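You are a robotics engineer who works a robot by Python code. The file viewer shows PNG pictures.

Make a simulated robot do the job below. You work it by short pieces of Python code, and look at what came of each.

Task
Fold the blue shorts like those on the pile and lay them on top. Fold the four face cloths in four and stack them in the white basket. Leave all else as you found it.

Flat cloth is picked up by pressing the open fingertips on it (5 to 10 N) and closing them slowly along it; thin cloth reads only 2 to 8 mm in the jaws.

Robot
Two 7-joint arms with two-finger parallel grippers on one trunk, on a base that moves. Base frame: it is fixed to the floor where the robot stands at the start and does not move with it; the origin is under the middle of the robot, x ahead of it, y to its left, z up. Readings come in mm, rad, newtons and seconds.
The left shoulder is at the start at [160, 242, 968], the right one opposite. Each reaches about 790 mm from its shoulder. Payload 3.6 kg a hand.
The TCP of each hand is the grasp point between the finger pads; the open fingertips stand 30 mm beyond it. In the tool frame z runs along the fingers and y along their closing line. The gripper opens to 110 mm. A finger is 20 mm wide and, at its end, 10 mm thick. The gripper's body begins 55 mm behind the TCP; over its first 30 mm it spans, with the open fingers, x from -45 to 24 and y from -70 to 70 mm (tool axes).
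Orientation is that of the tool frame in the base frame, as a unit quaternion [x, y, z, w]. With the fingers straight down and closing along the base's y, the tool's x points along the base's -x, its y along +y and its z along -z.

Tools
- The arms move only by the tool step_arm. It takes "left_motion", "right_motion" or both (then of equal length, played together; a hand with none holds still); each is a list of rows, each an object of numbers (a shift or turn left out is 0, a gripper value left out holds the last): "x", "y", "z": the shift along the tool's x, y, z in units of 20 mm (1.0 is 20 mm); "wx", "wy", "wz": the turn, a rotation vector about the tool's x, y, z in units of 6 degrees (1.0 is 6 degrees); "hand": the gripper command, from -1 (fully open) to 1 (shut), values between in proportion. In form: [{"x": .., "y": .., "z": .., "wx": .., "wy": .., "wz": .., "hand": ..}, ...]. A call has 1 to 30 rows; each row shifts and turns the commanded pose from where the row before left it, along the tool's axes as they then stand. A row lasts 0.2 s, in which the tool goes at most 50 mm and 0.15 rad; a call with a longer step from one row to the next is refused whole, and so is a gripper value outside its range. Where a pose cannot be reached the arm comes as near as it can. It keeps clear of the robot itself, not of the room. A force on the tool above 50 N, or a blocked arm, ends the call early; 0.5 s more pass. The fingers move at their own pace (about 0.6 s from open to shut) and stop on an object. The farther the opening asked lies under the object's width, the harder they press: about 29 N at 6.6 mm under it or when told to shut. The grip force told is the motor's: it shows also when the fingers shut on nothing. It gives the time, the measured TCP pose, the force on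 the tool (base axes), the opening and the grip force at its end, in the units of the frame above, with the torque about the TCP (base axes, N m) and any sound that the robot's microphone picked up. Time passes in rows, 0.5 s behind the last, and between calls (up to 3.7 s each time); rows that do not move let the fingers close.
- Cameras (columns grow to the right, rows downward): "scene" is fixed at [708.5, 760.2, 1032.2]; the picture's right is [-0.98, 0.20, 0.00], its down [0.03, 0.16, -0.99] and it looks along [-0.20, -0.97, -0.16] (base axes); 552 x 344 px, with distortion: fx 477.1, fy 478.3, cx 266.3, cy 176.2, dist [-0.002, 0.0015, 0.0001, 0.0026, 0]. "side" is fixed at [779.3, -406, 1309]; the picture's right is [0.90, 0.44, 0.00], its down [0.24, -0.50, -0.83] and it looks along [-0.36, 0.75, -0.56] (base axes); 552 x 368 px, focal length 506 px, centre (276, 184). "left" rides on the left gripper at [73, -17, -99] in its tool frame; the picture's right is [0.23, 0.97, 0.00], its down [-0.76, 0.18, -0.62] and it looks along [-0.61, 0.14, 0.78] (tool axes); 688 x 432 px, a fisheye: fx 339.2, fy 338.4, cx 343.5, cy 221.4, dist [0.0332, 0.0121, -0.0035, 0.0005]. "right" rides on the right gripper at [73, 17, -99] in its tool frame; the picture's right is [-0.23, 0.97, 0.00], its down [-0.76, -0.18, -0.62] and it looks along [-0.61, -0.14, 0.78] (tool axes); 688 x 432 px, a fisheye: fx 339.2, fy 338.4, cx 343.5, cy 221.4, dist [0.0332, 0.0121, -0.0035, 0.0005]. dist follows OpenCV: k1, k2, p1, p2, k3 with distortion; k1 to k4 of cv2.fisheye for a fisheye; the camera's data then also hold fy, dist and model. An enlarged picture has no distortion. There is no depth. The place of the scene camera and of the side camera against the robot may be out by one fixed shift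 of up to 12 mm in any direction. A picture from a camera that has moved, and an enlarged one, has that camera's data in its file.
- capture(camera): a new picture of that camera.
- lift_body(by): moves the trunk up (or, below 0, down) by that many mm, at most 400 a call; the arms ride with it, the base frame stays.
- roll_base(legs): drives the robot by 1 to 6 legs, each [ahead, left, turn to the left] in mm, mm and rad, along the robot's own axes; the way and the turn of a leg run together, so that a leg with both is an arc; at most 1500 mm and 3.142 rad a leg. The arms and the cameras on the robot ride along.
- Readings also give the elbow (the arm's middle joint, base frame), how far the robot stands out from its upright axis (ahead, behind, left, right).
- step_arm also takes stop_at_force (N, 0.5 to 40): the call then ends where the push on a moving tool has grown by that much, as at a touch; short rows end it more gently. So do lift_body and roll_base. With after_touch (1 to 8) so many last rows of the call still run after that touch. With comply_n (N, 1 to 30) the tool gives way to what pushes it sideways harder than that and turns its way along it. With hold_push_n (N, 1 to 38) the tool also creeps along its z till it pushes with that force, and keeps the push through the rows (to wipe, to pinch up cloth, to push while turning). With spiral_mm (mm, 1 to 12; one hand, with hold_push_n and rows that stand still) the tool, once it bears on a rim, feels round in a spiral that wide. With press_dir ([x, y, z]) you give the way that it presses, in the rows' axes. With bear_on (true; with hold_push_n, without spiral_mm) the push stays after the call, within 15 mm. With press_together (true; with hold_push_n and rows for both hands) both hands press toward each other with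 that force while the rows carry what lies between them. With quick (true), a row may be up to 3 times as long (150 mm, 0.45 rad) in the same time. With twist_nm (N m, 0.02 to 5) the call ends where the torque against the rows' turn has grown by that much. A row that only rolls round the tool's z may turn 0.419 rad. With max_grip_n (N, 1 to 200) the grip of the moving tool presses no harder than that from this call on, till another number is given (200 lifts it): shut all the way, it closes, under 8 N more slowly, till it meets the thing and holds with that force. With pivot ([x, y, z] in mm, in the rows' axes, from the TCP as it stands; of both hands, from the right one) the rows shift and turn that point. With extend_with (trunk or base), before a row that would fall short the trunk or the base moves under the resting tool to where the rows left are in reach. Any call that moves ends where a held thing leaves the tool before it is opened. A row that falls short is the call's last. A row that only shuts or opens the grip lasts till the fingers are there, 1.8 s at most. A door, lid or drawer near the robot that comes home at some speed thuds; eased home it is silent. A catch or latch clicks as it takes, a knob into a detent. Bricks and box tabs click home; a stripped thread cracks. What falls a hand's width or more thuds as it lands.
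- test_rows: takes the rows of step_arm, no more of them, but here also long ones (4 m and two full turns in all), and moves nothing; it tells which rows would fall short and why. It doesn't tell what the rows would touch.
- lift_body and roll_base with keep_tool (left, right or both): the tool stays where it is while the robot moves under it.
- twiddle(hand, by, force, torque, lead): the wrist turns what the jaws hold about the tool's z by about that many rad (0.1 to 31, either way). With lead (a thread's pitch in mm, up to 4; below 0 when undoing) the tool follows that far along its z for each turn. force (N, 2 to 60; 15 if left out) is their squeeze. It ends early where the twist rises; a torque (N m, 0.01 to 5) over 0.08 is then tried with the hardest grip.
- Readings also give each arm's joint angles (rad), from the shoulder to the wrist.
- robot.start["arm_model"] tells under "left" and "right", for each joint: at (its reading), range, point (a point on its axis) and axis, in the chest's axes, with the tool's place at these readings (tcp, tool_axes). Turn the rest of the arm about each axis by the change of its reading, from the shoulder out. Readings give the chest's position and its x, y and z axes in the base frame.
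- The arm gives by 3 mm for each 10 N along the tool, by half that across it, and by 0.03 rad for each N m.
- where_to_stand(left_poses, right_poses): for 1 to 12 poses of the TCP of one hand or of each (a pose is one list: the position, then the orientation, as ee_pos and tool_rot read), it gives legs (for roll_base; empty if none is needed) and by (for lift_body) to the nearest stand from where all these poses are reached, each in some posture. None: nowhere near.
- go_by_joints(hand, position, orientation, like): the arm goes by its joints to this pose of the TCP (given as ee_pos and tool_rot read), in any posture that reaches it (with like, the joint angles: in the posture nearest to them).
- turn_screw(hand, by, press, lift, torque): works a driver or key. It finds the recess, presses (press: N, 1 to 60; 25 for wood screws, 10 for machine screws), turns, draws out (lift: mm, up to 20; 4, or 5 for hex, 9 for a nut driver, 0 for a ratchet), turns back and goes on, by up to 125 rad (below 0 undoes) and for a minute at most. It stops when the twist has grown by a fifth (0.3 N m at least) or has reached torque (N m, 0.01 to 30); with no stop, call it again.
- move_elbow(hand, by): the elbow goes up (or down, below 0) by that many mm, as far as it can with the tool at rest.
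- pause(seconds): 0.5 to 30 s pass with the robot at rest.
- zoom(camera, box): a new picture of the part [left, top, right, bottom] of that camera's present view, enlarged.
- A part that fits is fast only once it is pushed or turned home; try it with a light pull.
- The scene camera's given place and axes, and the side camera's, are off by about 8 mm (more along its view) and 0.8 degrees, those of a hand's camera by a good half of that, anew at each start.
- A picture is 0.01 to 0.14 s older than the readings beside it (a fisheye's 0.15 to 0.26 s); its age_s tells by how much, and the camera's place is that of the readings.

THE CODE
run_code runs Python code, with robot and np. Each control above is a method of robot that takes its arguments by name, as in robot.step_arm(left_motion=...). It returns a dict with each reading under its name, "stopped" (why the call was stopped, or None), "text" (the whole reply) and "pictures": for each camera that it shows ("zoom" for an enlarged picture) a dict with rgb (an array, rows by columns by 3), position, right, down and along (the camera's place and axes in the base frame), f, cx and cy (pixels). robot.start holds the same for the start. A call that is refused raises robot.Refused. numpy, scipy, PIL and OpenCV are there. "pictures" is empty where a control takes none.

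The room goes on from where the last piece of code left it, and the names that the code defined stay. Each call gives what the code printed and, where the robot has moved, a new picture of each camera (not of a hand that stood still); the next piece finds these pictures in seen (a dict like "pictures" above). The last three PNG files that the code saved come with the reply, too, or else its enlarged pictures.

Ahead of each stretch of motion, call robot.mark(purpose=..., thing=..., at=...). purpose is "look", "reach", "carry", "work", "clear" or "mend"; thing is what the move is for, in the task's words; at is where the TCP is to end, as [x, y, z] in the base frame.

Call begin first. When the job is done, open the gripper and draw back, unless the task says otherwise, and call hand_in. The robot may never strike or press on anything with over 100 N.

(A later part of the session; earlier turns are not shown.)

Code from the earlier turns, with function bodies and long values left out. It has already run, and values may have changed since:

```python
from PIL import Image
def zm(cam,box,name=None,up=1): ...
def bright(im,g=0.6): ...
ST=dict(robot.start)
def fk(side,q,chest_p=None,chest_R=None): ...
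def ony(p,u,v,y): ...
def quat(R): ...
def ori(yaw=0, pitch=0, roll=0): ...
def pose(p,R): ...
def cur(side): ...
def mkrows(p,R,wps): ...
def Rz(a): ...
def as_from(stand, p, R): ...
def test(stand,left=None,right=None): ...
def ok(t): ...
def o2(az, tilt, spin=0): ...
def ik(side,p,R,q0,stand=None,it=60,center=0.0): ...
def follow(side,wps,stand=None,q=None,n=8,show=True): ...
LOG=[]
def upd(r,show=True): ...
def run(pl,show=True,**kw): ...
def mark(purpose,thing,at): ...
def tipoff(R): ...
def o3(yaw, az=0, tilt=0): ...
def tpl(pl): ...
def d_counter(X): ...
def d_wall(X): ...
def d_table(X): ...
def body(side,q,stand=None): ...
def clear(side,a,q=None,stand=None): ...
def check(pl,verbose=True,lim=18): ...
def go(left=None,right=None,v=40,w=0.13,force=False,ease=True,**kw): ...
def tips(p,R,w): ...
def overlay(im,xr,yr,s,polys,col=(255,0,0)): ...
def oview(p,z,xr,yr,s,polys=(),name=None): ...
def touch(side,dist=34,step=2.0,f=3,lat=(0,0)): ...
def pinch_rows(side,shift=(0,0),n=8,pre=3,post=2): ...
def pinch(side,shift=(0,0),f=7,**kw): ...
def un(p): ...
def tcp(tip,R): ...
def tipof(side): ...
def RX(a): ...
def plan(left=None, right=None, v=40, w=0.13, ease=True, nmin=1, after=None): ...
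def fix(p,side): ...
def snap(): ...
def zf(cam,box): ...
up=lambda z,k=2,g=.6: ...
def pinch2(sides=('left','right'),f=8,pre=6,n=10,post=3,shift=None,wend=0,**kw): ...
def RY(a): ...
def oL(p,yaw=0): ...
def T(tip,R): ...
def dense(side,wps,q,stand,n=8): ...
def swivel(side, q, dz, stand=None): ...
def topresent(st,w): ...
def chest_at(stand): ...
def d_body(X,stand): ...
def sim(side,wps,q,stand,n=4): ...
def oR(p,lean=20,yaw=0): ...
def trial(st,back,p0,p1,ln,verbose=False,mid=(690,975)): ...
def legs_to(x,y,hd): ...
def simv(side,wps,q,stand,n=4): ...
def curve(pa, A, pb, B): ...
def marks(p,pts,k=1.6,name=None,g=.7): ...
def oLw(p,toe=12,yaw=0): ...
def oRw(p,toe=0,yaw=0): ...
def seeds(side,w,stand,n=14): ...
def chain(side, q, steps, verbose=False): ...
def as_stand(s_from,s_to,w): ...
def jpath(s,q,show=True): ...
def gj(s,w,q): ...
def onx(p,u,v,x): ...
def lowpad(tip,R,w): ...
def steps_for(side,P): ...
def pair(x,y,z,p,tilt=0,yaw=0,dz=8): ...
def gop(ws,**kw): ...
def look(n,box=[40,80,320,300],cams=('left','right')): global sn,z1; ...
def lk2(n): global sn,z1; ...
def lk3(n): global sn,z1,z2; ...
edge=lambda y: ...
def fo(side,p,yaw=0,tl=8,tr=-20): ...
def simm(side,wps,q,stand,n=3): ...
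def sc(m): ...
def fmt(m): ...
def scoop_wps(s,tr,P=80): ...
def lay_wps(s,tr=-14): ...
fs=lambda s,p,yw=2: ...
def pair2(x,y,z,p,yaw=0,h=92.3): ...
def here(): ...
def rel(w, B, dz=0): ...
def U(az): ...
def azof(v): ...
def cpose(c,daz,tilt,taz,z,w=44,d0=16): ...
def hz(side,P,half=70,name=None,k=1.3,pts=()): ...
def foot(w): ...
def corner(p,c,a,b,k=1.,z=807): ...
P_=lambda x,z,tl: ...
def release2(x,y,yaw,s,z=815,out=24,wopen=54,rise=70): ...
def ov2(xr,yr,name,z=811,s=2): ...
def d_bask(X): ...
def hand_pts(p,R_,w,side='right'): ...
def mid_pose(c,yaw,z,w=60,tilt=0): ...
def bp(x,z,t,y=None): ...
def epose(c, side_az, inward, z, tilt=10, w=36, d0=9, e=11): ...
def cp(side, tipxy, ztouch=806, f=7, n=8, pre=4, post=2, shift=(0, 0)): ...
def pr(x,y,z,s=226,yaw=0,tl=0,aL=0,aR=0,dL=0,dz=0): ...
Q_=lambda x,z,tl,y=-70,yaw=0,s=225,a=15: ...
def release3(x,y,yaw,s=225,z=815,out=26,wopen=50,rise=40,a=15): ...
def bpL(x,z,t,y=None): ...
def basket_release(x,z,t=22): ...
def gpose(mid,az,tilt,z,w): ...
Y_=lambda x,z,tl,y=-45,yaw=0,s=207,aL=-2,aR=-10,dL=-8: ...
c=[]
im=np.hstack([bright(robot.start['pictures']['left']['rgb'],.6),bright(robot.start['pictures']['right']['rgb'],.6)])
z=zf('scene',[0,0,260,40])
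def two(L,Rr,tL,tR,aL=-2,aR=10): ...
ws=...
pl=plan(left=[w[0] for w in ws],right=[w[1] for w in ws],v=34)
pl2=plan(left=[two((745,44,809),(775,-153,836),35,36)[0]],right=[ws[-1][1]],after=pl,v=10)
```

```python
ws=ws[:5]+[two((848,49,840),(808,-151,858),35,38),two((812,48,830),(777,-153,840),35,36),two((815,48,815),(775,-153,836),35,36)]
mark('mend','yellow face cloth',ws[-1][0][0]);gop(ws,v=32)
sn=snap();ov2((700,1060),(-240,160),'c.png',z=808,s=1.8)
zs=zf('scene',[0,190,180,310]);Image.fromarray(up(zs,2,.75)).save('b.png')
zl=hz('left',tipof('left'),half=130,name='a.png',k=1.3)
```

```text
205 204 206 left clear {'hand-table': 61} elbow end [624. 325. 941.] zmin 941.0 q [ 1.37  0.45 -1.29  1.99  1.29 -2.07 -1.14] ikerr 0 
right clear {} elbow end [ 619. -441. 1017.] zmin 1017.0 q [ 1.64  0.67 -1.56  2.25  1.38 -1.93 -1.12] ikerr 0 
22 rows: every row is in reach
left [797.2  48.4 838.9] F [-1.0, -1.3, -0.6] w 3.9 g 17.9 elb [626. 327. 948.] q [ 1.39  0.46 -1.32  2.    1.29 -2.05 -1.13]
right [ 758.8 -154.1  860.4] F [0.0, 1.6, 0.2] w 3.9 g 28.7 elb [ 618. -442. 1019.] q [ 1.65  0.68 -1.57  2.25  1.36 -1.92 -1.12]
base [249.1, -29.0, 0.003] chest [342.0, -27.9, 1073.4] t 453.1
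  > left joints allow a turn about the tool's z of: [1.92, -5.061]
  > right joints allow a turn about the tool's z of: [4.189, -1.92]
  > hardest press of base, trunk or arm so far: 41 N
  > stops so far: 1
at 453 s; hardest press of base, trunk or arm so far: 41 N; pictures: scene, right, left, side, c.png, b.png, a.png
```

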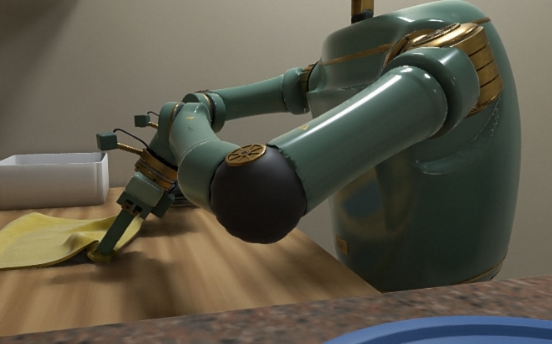

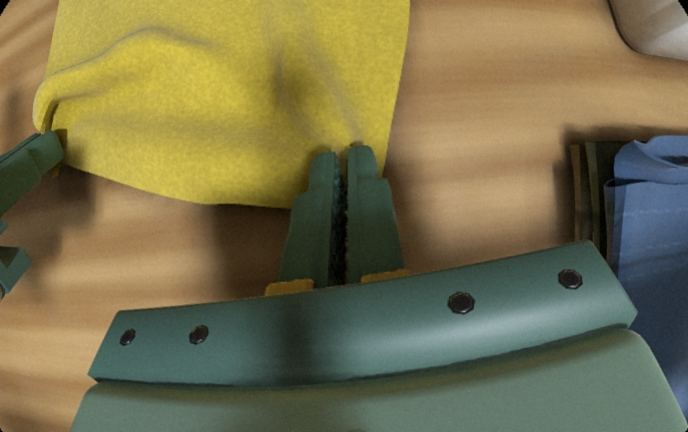

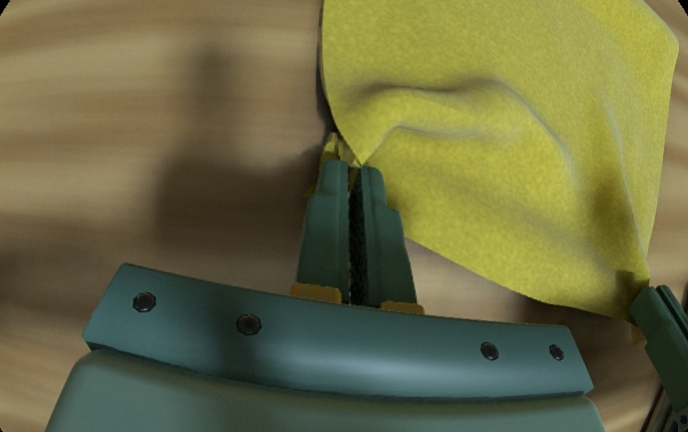

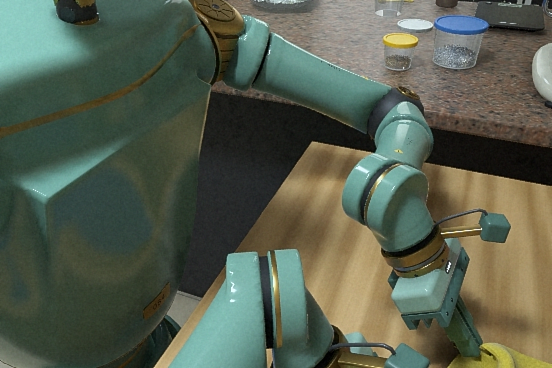

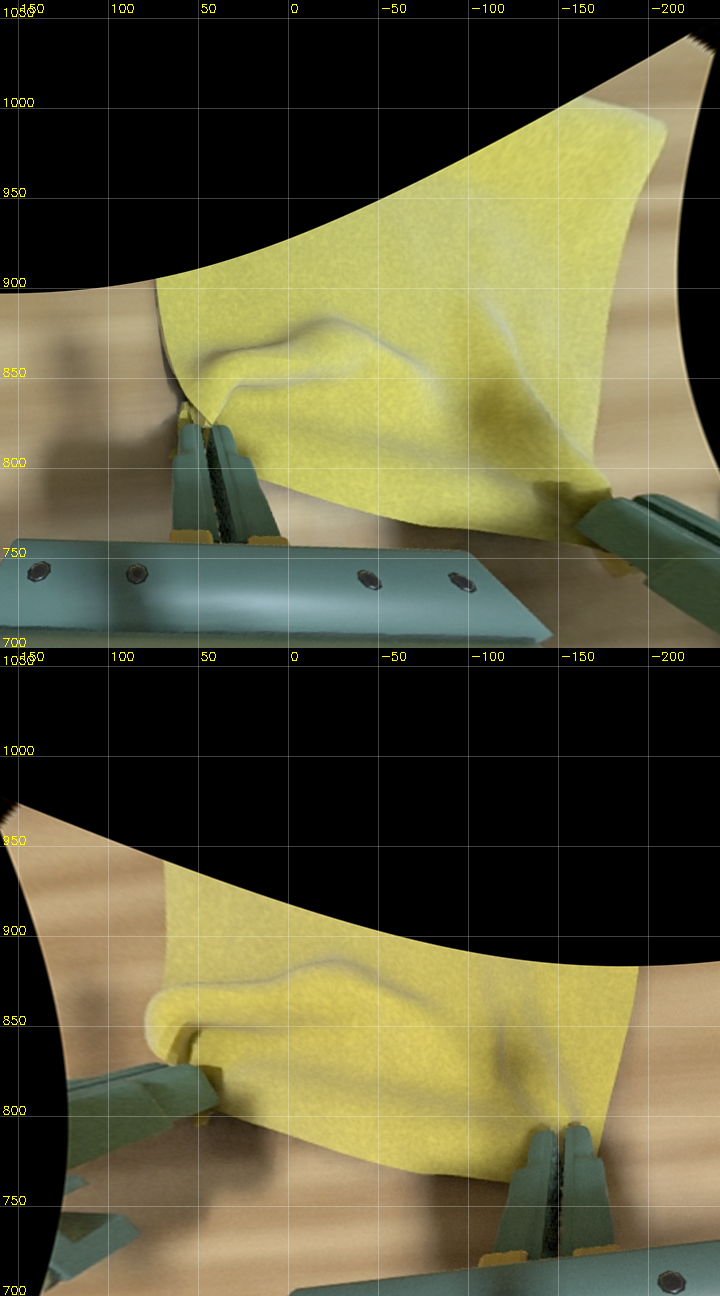

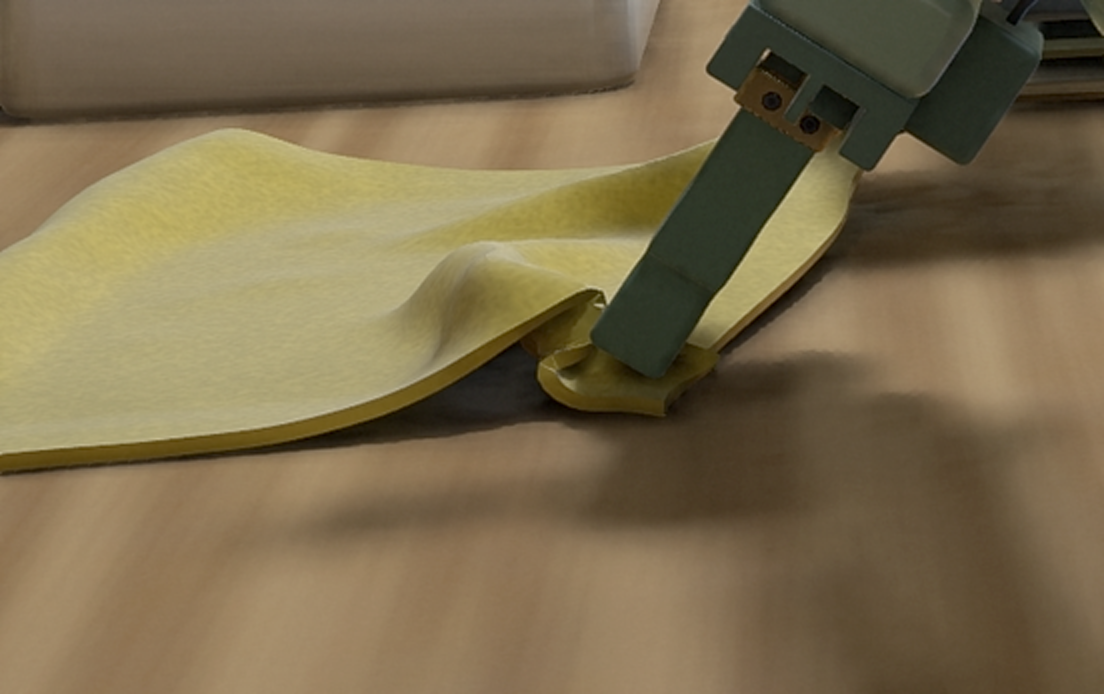

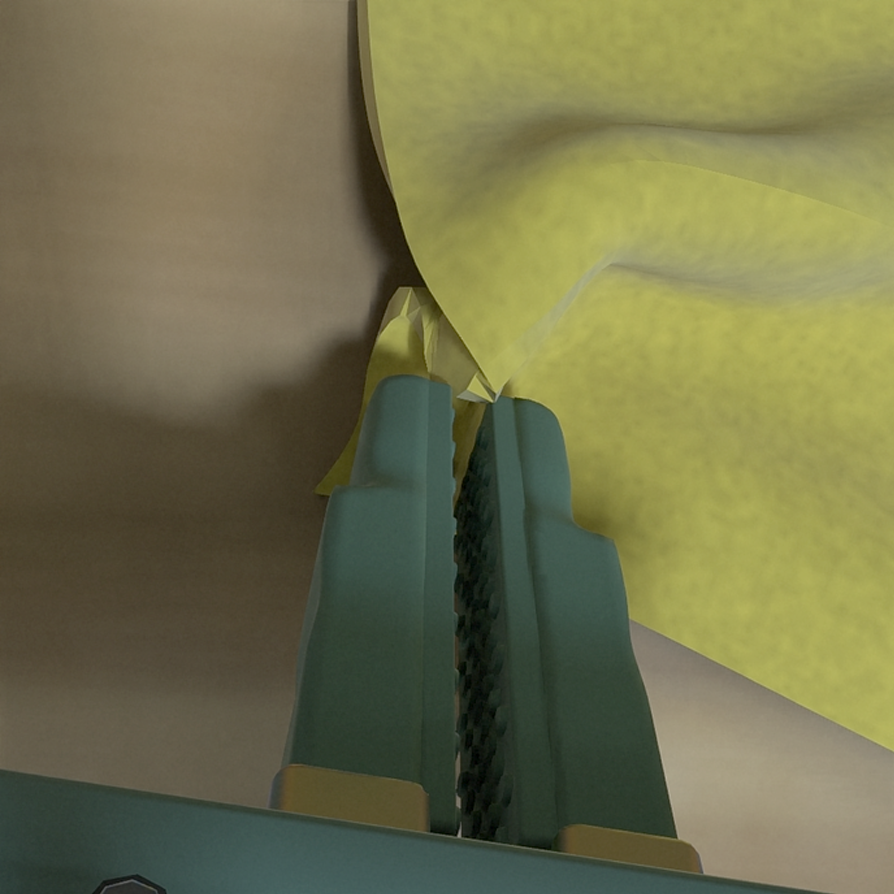

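```python
p,R_=cur('left');d=np.array([-76.,-3,0]);p1=p+[0,0,-2.]
wp=[(p1,R_)]*4+[(p1,R_,12),(p1,R_,21),(p1,R_,30),(p1,R_)]+[(p1+d*k,R_) for k in(.06,.18,.33,.5,.67,.83,.95,1)]
mark('mend','yellow face cloth',p1+d)
upd(robot.step_arm(left_motion=mkrows(p,R_,wp),hold_push_n=5,press_dir=[float(x) for x in R_.T@[0,0,-1.]]))
p,R_=cur('left');print((p-tipoff(R_)).round(1))
zl=hz('left',p-tipoff(R_)+[10,0,0],half=130,name='a.png',k=1.4)
zs=zf('scene',[50,205,190,300]);Image.fromarray(up(zs,2,.75)).save('b.png')
```

```text
left [722.8  45.5 833.5] F [1.0, 0.2, 4.7] w 29.7 g 0.0 elb [622. 331. 941.] q [ 1.38  0.47 -1.42  2.24  1.39 -2.28 -0.8 ]
right [ 758.  -155.1  861.1] F [-0.4, 0.0, 0.6] w 3.9 g 28.7 elb [ 618. -443. 1020.] q [ 1.66  0.68 -1.57  2.26  1.37 -1.92 -1.12]
base [249.0, -29.0, 0.003] chest [341.8, -27.9, 1073.2] t 457.0
  > left joints allow a turn about the tool's z of: [2.269, -4.712]
  > hardest press of base, trunk or arm so far: 41 N
  > stops so far: 1
[732.2  45.9 803.3]
at 457 s; hardest press of base, trunk or arm so far: 41 N; pictures: scene, left, side, a.png, b.png
```

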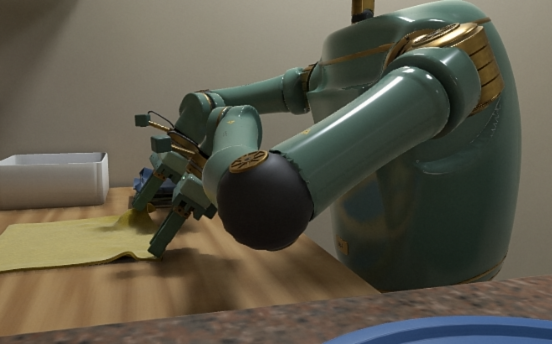

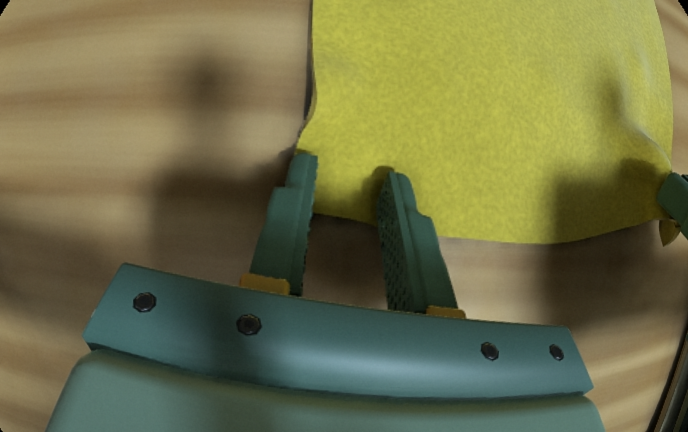

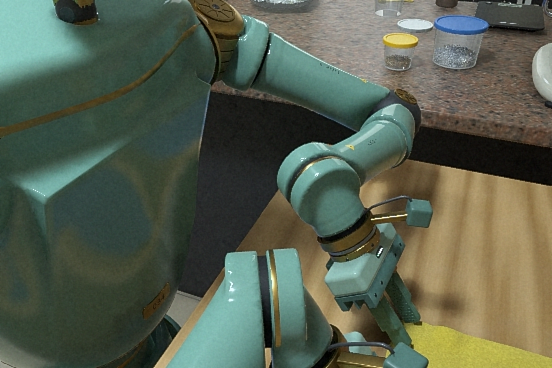

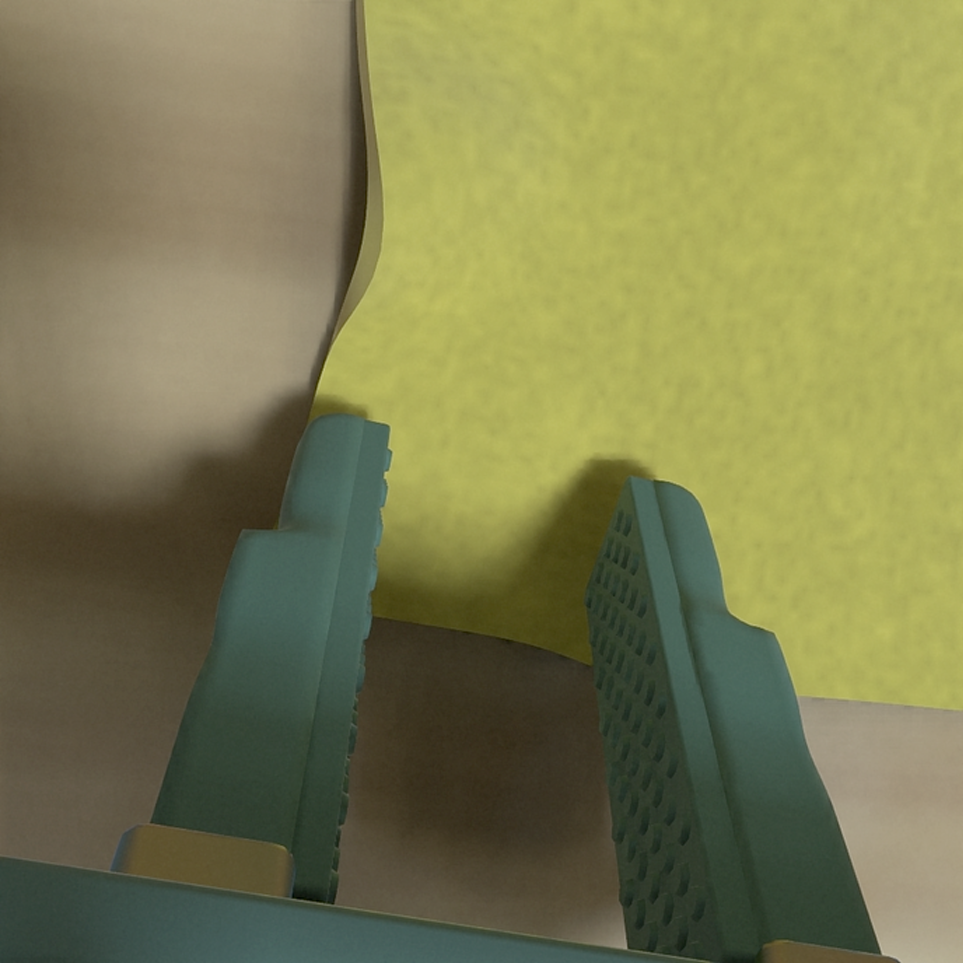

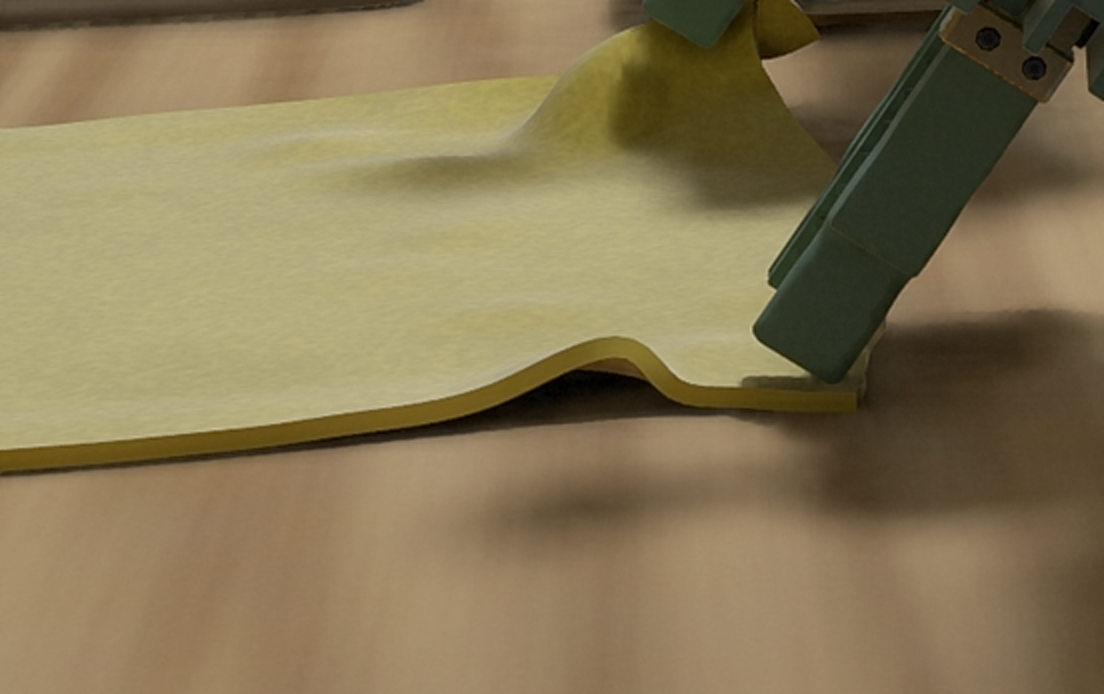

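```python
p,R_=cur('left');sh=np.array([0,-2.,0])
wp=[(p+sh*(i+1)/8,R_,30*(1-(i+1)/8)) for i in range(8)]+[(p+sh,R_)]*2
mark('reach','yellow face cloth',p+sh)
upd(robot.step_arm(left_motion=mkrows(p,R_,wp),hold_push_n=7,press_dir=[float(x) for x in R_.T@[0,0,-1.]]))
assert 3<ST['left_width']<6
ws=[Y_(750,865,37,y=-53,yaw=4,s=204,dL=-3),Y_(728,970,36,y=-50,yaw=2,s=205),Y_(698,1058,35,y=-47,s=206),Y_(690,1085,35,s=206)]
mark('work','yellow face cloth',ws[-1][1][0]);gop(ws,v=32)
sn=snap()
z=zf('scene',[60,40,320,290]);Image.fromarray(up(z,2,.75)).save('b.png')
```

```text
left [721.4  44.1 833.5] F [0.1, 1.6, 7.7] w 4.2 g 23.2 elb [623. 329. 942.] q [ 1.38  0.46 -1.42  2.24  1.4  -2.29 -0.78]
right [ 757.8 -154.7  861. ] F [-0.5, 0.8, 0.3] w 3.9 g 28.4 elb [ 618. -443. 1020.] q [ 1.65  0.68 -1.57  2.26  1.36 -1.92 -1.12]
base [249.0, -29.0, 0.003] chest [341.5, -27.8, 1073.2] t 460.4
  > left joints allow a turn about the tool's z of: [2.269, -4.712]
  > hardest press of base, trunk or arm so far: 41 N
  > stops so far: 1
left clear {'hand-table': 68} elbow end [ 621.  332. 1194.] zmin 953.0 q [ 2.25  0.47 -1.21  2.1   2.61 -2.41 -0.63] ikerr 0 
right clear {} elbow end [ 580. -433. 1221.] zmin 1022.0 q [ 2.43  0.64 -1.38  2.27  2.41 -2.13 -0.95] ikerr 0 
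11 rows: every row is in reach
left [ 679.4   58.6 1110.5] F [-0.9, -1.4, -1.3] w 3.9 g 22.4 elb [ 616.  337. 1201.] q [ 2.28  0.49 -1.25  2.09  2.57 -2.33 -0.7 ]
right [ 674.  -146.7 1110. ] F [-0.3, 2.3, 0.2] w 3.9 g 29.6 elb [ 579. -433. 1224.] q [ 2.44  0.64 -1.39  2.26  2.4  -2.11 -0.96]
base [249.0, -29.0, 0.003] chest [341.4, -27.8, 1073.6] t 463.0
  > left joints allow a turn about the tool's z of: [2.618, -4.363]
  > right joints allow a turn about the tool's z of: [4.189, -2.618]
  > hardest press of base, trunk or arm so far: 41 N
  > stops so far: 1
at 464 s; hardest press of base, trunk or arm so far: 41 N; pictures: scene, right, left, side, b.png
```

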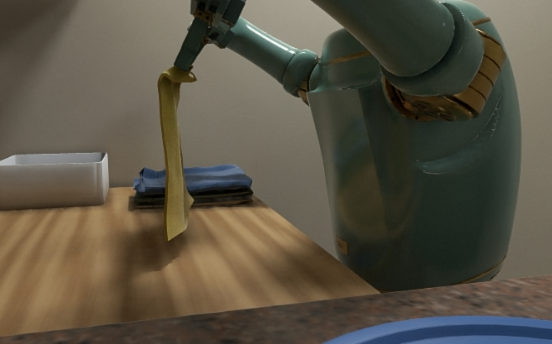

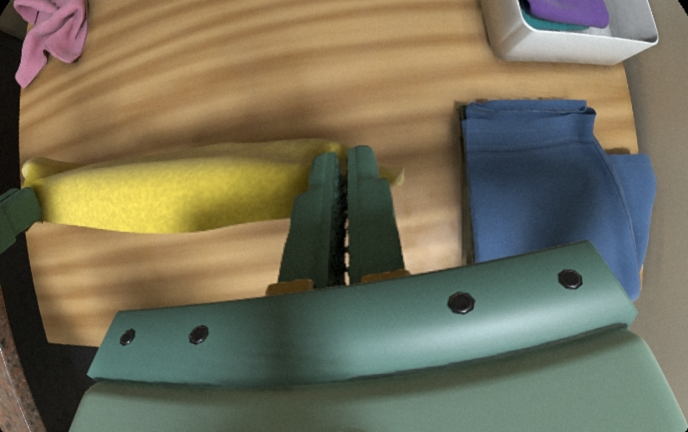

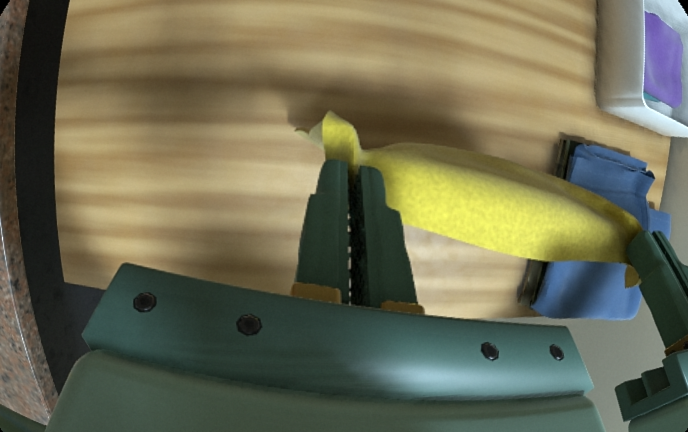

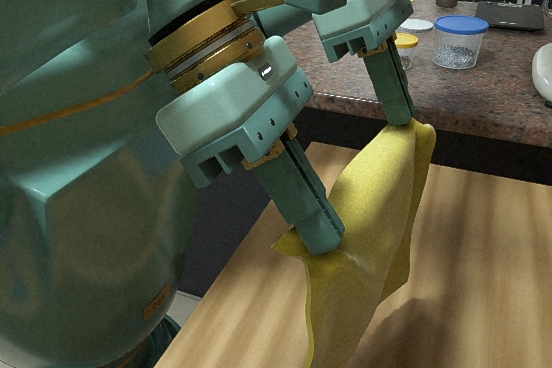

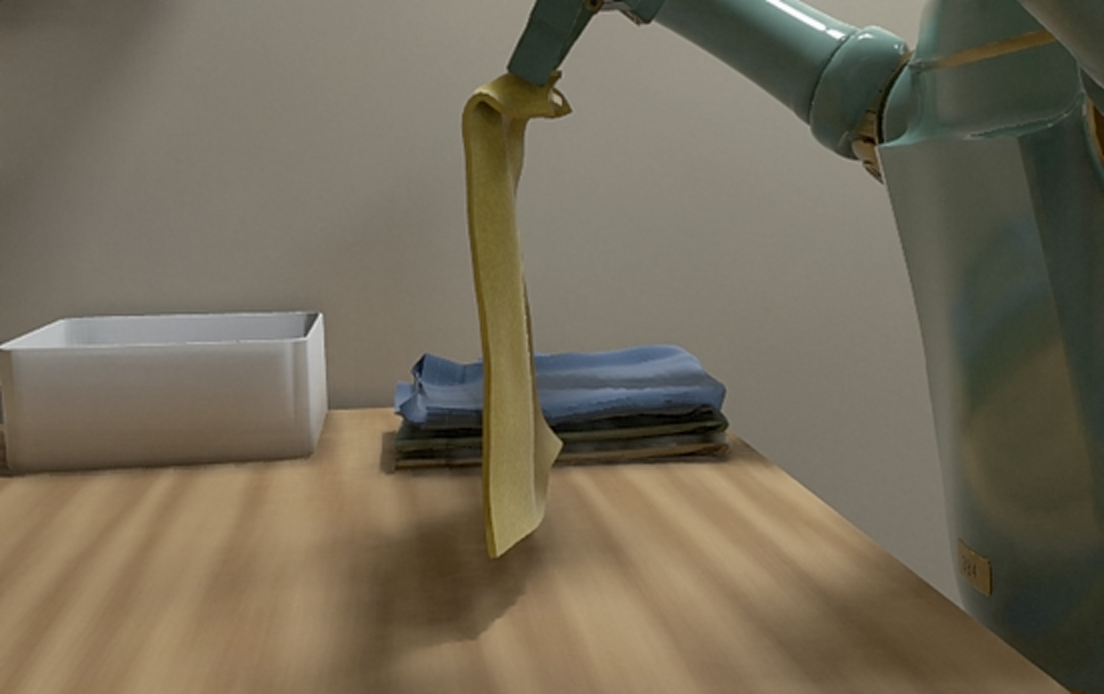

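```python
print(ony(z,495/2,557/2,95).round(),ony(z,562/2,447/2,-185).round())
Y_=lambda x,z,tl,y=-45,yaw=0,s=205,aL=-2,aR=-8,dL=-8:pr(x,y,z,s=s,yaw=yaw,tl=tl,aL=aL,aR=aR,dL=dL)
ws=[Y_(692,1062,37),Y_(745,1050,40),Y_(805,1018,42),Y_(860,968,43),Y_(902,915,44),Y_(922,888,44)]
mark('work','yellow face cloth',ws[-1][1][0]);gop(ws,v=26)
sn=snap()
Image.fromarray(up(zf('scene',[0,130,220,290]),2,.75)).save('b.png')
ov2((680,980),(-240,160),'a.png',z=807,s=2)
```

```text
[713.  95. 833.] [ 665. -185.  828.]
left clear {} elbow end [646. 287. 966.] zmin 966.0 q [ 1.45  0.31 -1.03  1.6   1.29 -2.   -1.54] ikerr 0 
right clear {} elbow end [ 639. -405. 1023.] zmin 1023.0 q [ 1.66  0.54 -1.41  1.76  1.22 -1.67 -1.54] ikerr 0 
14 rows: every row is in reach
left [905.   57.7 911.5] F [-1.1, -0.6, -1.3] w 3.9 g 21.9 elb [648. 289. 971.] q [ 1.47  0.32 -1.06  1.6   1.3  -1.99 -1.53]
right [ 901.6 -149.1  909.7] F [-0.4, 1.2, 0.4] w 3.9 g 29.2 elb [ 639. -407. 1023.] q [ 1.66  0.55 -1.41  1.77  1.21 -1.66 -1.55]
base [249.0, -29.0, 0.003] chest [341.7, -27.9, 1074.3] t 467.6
  > left joints allow a turn about the tool's z of: [1.396, -5.236]
  > right joints allow a turn about the tool's z of: [5.585, -1.571]
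  > hardest press of base, trunk or arm so far: 41 N
  > stops so far: 1
at 468 s; hardest press of base, trunk or arm so far: 41 N; pictures: scene, right, left, side, b.png, a.png
```

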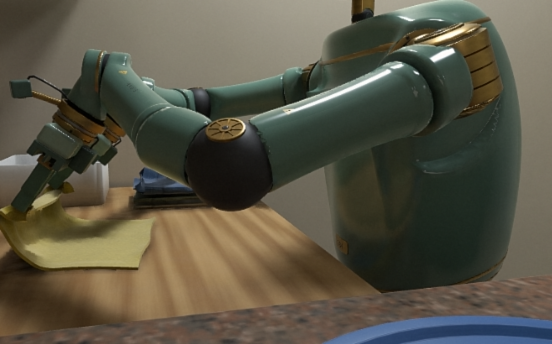

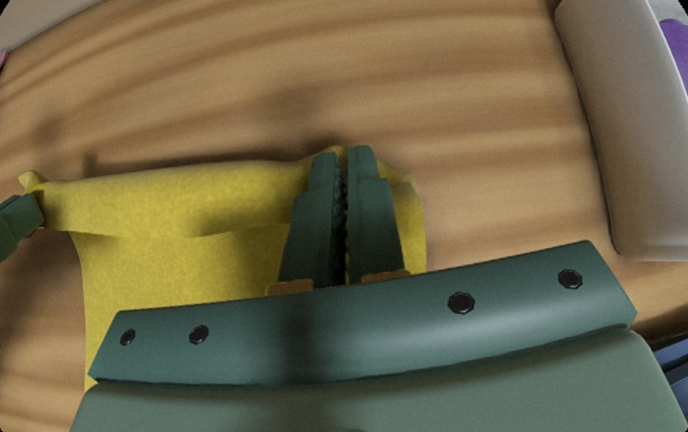

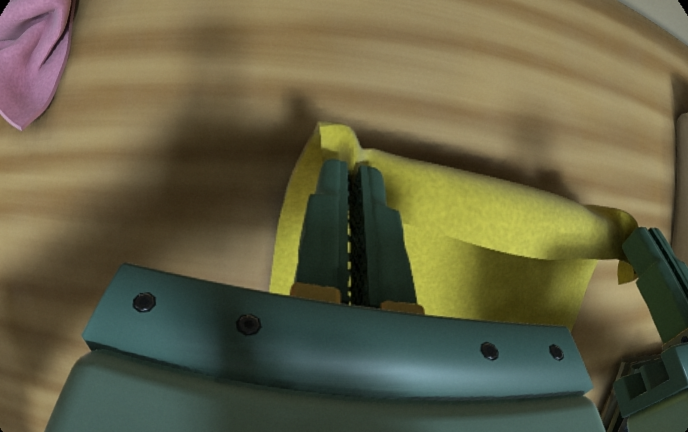

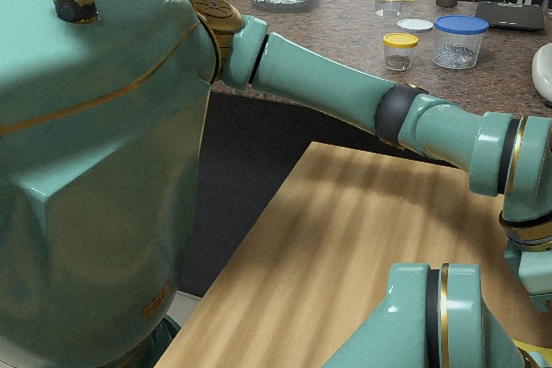

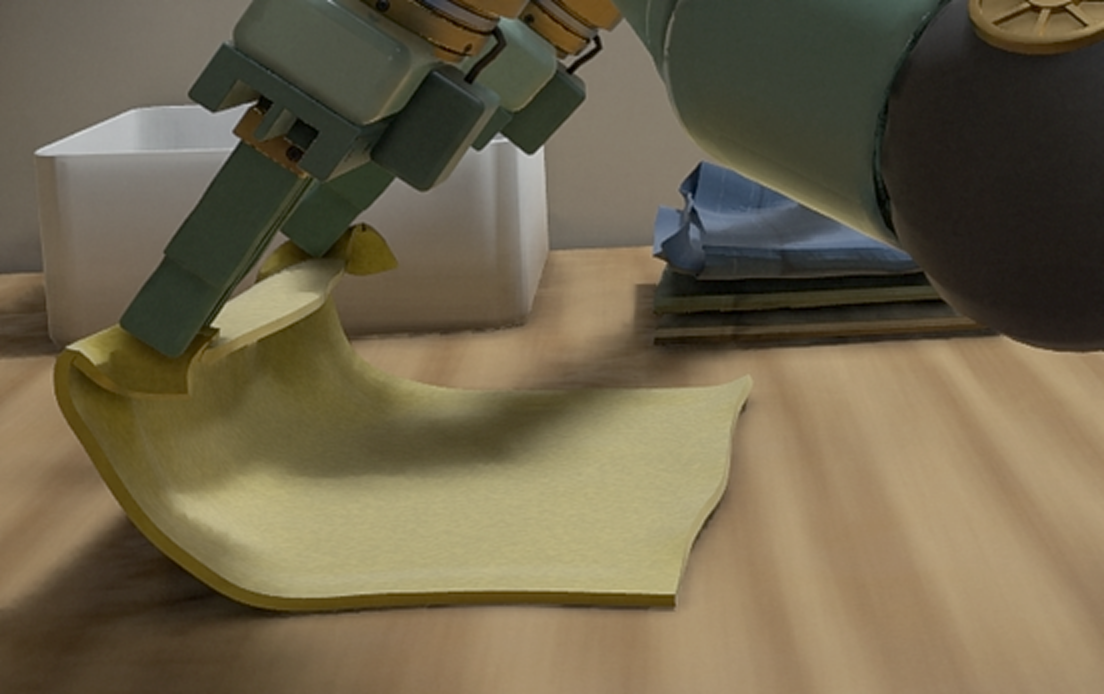

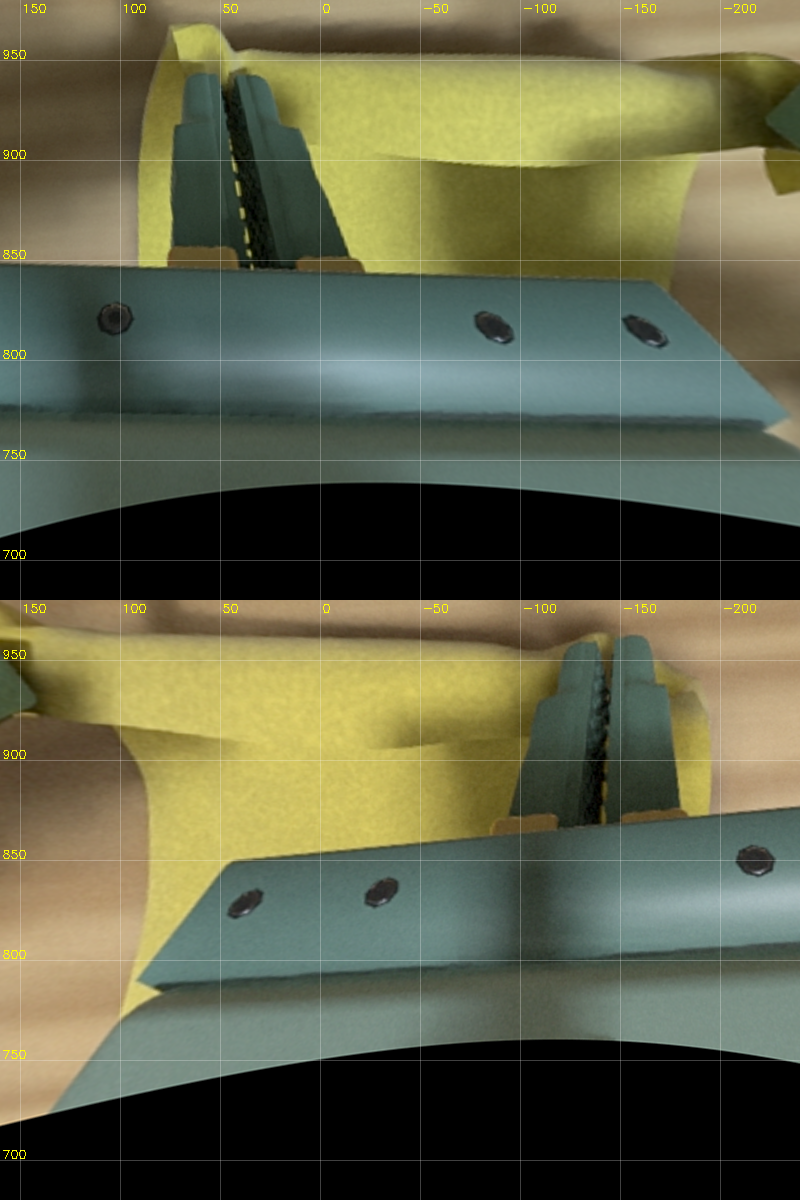

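```python
z=zf('scene',[0,130,220,290])
print('purple ref',ony(z,720/2,545/2,51).round(),ony(z,715/2,360/2,-231).round())
print('yellow',ony(z,676/2,600/2,94).round(),ony(z,750/2,378/2,-184).round(),ony(z,722/2,490/2,-45).round(),'bend',ony(z,250/2,600/2,92).round(),ony(z,440/2,390/2,-186).round())
zz=zf('scene',[135,205,165,235]);Image.fromarray(up(zz,1.5,.75)).save('b.png')
```

```text
purple ref [745.  51. 798.] [ 759. -231.  797.]
yellow [758.  94. 795.] [ 741. -184.  799.] [749. -45. 789.] bend [887.  92. 803.] [ 876. -186.  800.]
at 468 s; hardest press of base, trunk or arm so far: 41 N; pictures: b.png
```

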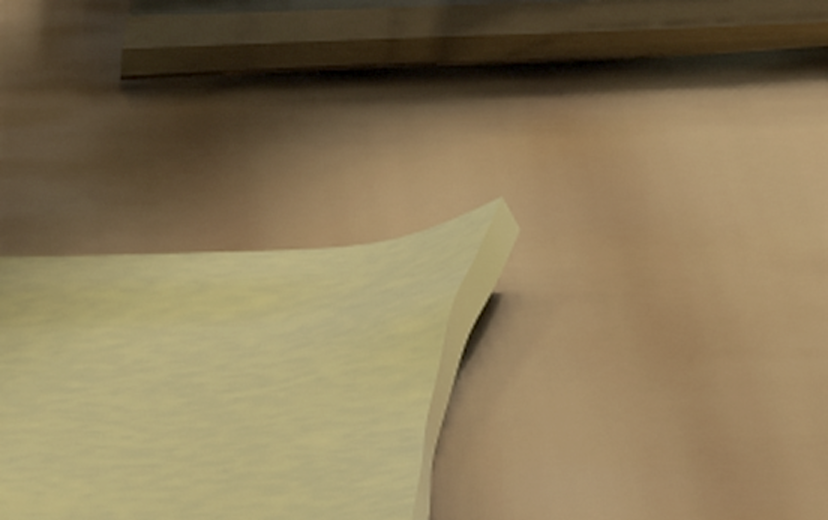

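```python
ws=[Y_(920,868,43),Y_(860,856,41,y=-44),Y_(810,843,38,y=-43),Y_(781,829,36,y=-43)]
mark('work','yellow face cloth',ws[-1][1][0]);gop(ws,v=22)
sn=snap()
Image.fromarray(up(zf('scene',[20,170,200,300]),2,.75)).save('b.png')
ov2((680,980),(-240,160),'a.png',z=808,s=2)
```

```text
left clear {} elbow end [620. 331. 941.] zmin 941.0 q [ 1.34  0.47 -1.19  2.07  1.56 -2.27 -1.03] ikerr 0 
right clear {'hand-table': 70} elbow end [ 620. -433. 1003.] zmin 1003.0 q [ 1.58  0.64 -1.52  2.21  1.35 -1.94 -1.11] ikerr 0 
9 rows: every row is in reach
left [767.   59.7 854.6] F [-0.6, -0.3, -1.2] w 3.9 g 21.9 elb [620. 332. 941.] q [ 1.35  0.47 -1.19  2.08  1.56 -2.26 -1.04]
right [ 763.4 -145.   852.4] F [0.1, 0.9, 0.3] w 3.9 g 28.5 elb [ 620. -432. 1002.] q [ 1.58  0.64 -1.52  2.21  1.35 -1.96 -1.1 ]
base [249.0, -29.0, 0.003] chest [341.9, -27.8, 1074.1] t 469.9
  > left joints allow a turn about the tool's z of: [1.92, -4.014]
  > right joints allow a turn about the tool's z of: [5.061, -1.92]
  > hardest press of base, trunk or arm so far: 41 N
  > stops so far: 1
at 470 s; hardest press of base, trunk or arm so far: 41 N; pictures: scene, right, left, side, b.png, a.png
```

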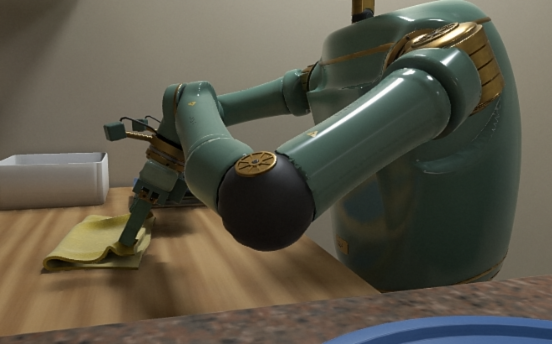

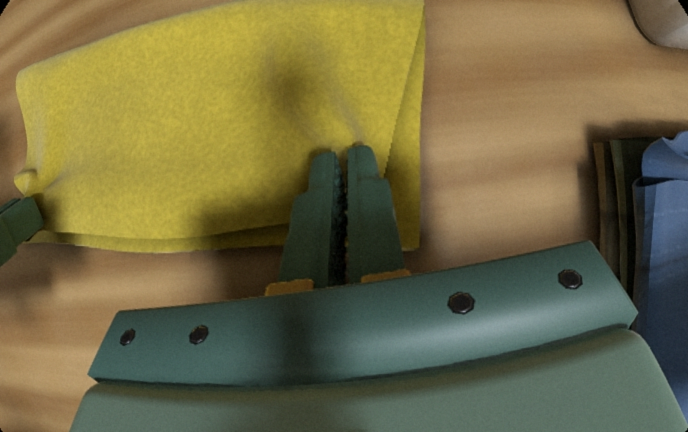

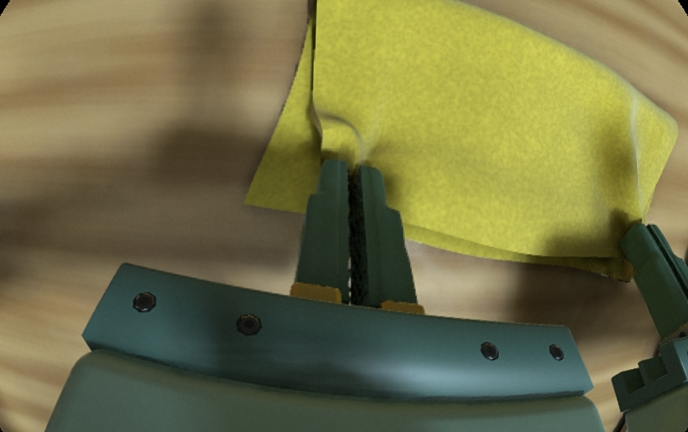

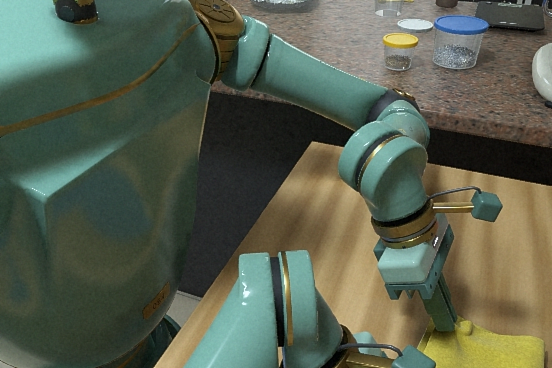

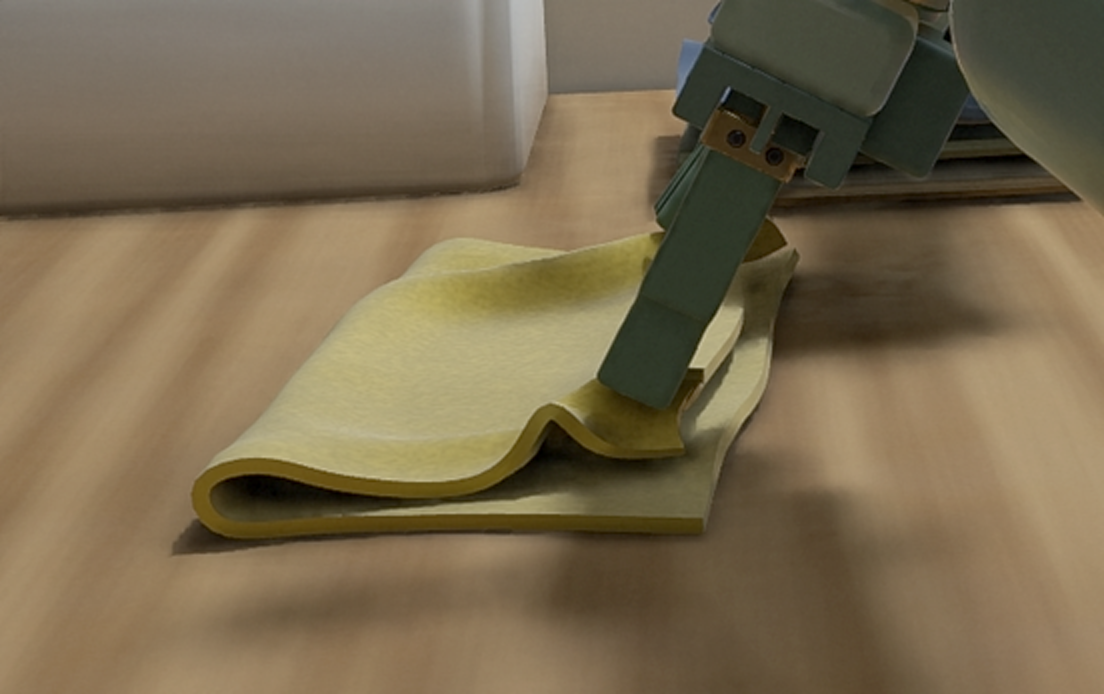

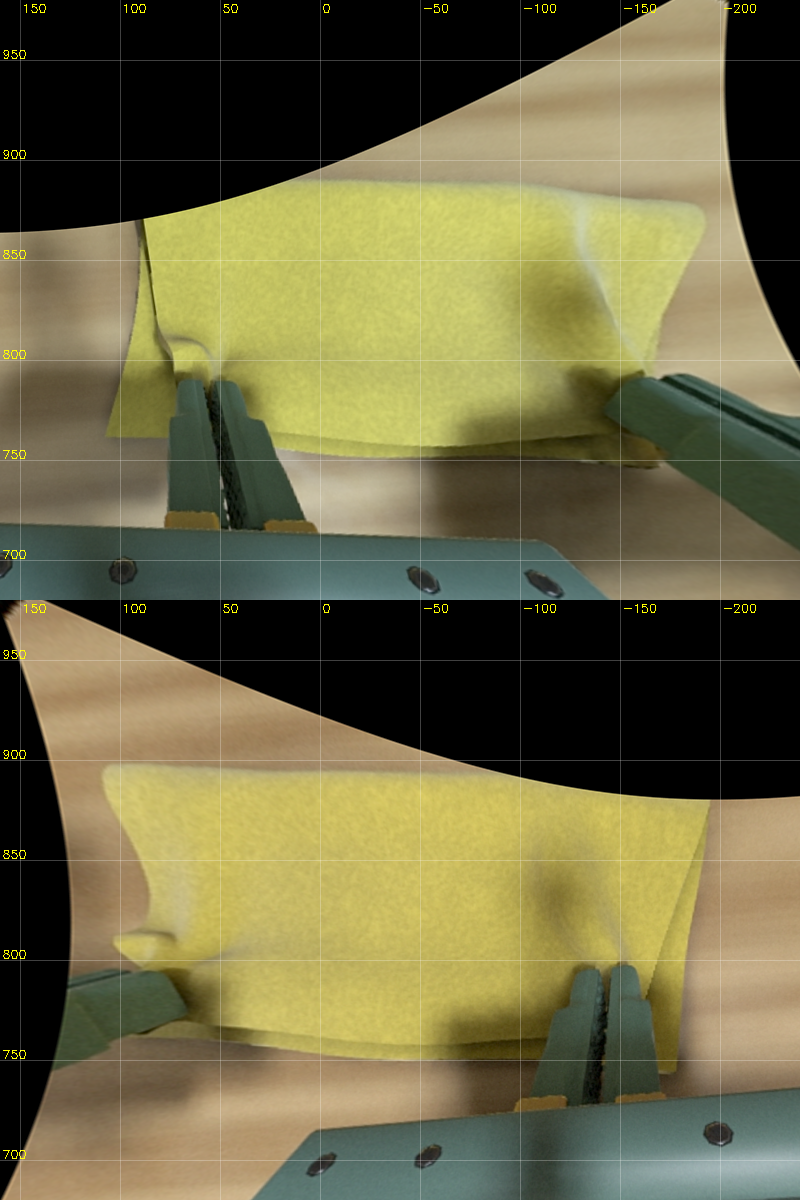

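```python
def release4(b,yaw,out=26,wopen=50,rise=40):
    W={}
    for i,(sd,az) in enumerate((('left',95+yaw),('right',-95+yaw))):
        p,R_=b[i];o=U(az)
        W[sd]=[(p+[0,0,3],R_),(p,R_)]+[(p+o*out*k,R_,6+(wopen-6)*k) for k in(.15,.35,.6,.8,1)]+[(p+o*(out+4),R_),(p+o*(out+6)+[0,0,10],R_),(p+o*(out+4)+[0,0,rise*.7],R_)]
    return W
W=release4(Y_(776,820,35,y=-37,yaw=-1),-3)
mR=mid_pose((822,-38),-3,858,w=60)
for hL in [T([885,290,950],o2(10,28)),T([900,300,950],o2(15,30)),T([900,300,950],o2(25,30))]:
    pl=plan(left=[(W['left'][-1][0]+[25,25,55],W['left'][-1][1]),hL+(36,)],right=[T([788,-135,885],o2(4,22)),mR],after=W,v=35)
    print(check(pl))
    for dz in(50,100):
        q,e=swivel('left',ST['left_joint angles'],dz)
        m,E,qq,err=clear('left',pl['left'],q);print('  ',dz,np.round(e),{k:round(v) for k,v in m.items() if v<90},E[-1].round(),qq.round(2))
```

```text
left clear {'arm-counter': 46} elbow end [ 581.  426. 1005.] zmin 936.0 q [ 1.47  0.81 -0.8   1.72  1.75 -2.2  -1.57] ikerr 0 
right clear {'hand-table': 62} elbow end [ 674. -286. 1056.] zmin 998.0 q [ 1.79  0.15 -1.46  1.28  2.17 -2.03 -1.28] ikerr 0 
19 rows: every row is in reach
True
   50 [634. 345. 993.] {'arm-counter': 62, 'hand-table': 77} [ 571.  444. 1048.] [ 1.68  0.91 -1.12  1.72  1.77 -1.96 -1.62]
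   100 [ 642.  347. 1043.] {'hand-table': 77} [ 564.  451. 1085.] [ 1.9   0.95 -1.42  1.72  1.79 -1.77 -1.65]
left clear {'arm-counter': 46} elbow end [ 586.  421. 1004.] zmin 936.0 q [ 1.48  0.79 -0.81  1.68  1.66 -2.18 -1.54] ikerr 0 
right clear {'hand-table': 62} elbow end [ 674. -286. 1056.] zmin 998.0 q [ 1.79  0.15 -1.46  1.28  2.17 -2.03 -1.28] ikerr 0 
19 rows: every row is in reach
True
   50 [634. 345. 993.] {'arm-counter': 62, 'hand-table': 77} [ 577.  439. 1048.] [ 1.69  0.88 -1.14  1.68  1.7  -1.95 -1.57]
   100 [ 642.  347. 1043.] {'hand-table': 77} [ 570.  446. 1085.] [ 1.9   0.92 -1.43  1.68  1.73 -1.77 -1.59]
left clear {'arm-counter': 46} elbow end [ 594.  415. 1015.] zmin 936.0 q [ 1.54  0.77 -0.91  1.65  1.68 -2.25 -1.3 ] ikerr 0 
right clear {'hand-table': 62} elbow end [ 674. -286. 1056.] zmin 998.0 q [ 1.79  0.15 -1.46  1.28  2.17 -2.03 -1.28] ikerr 0 
19 rows: every row is in reach
True
   50 [634. 345. 993.] {'arm-counter': 62, 'hand-table': 77} [ 586.  430. 1057.] [ 1.74  0.85 -1.21  1.65  1.71 -2.03 -1.33]
   100 [ 642.  347. 1043.] {'hand-table': 77} [ 580.  435. 1093.] [ 1.94  0.87 -1.5   1.65  1.74 -1.85 -1.36]
at 470 s; hardest press of base, trunk or arm so far: 41 N; pictures: scene, side
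```

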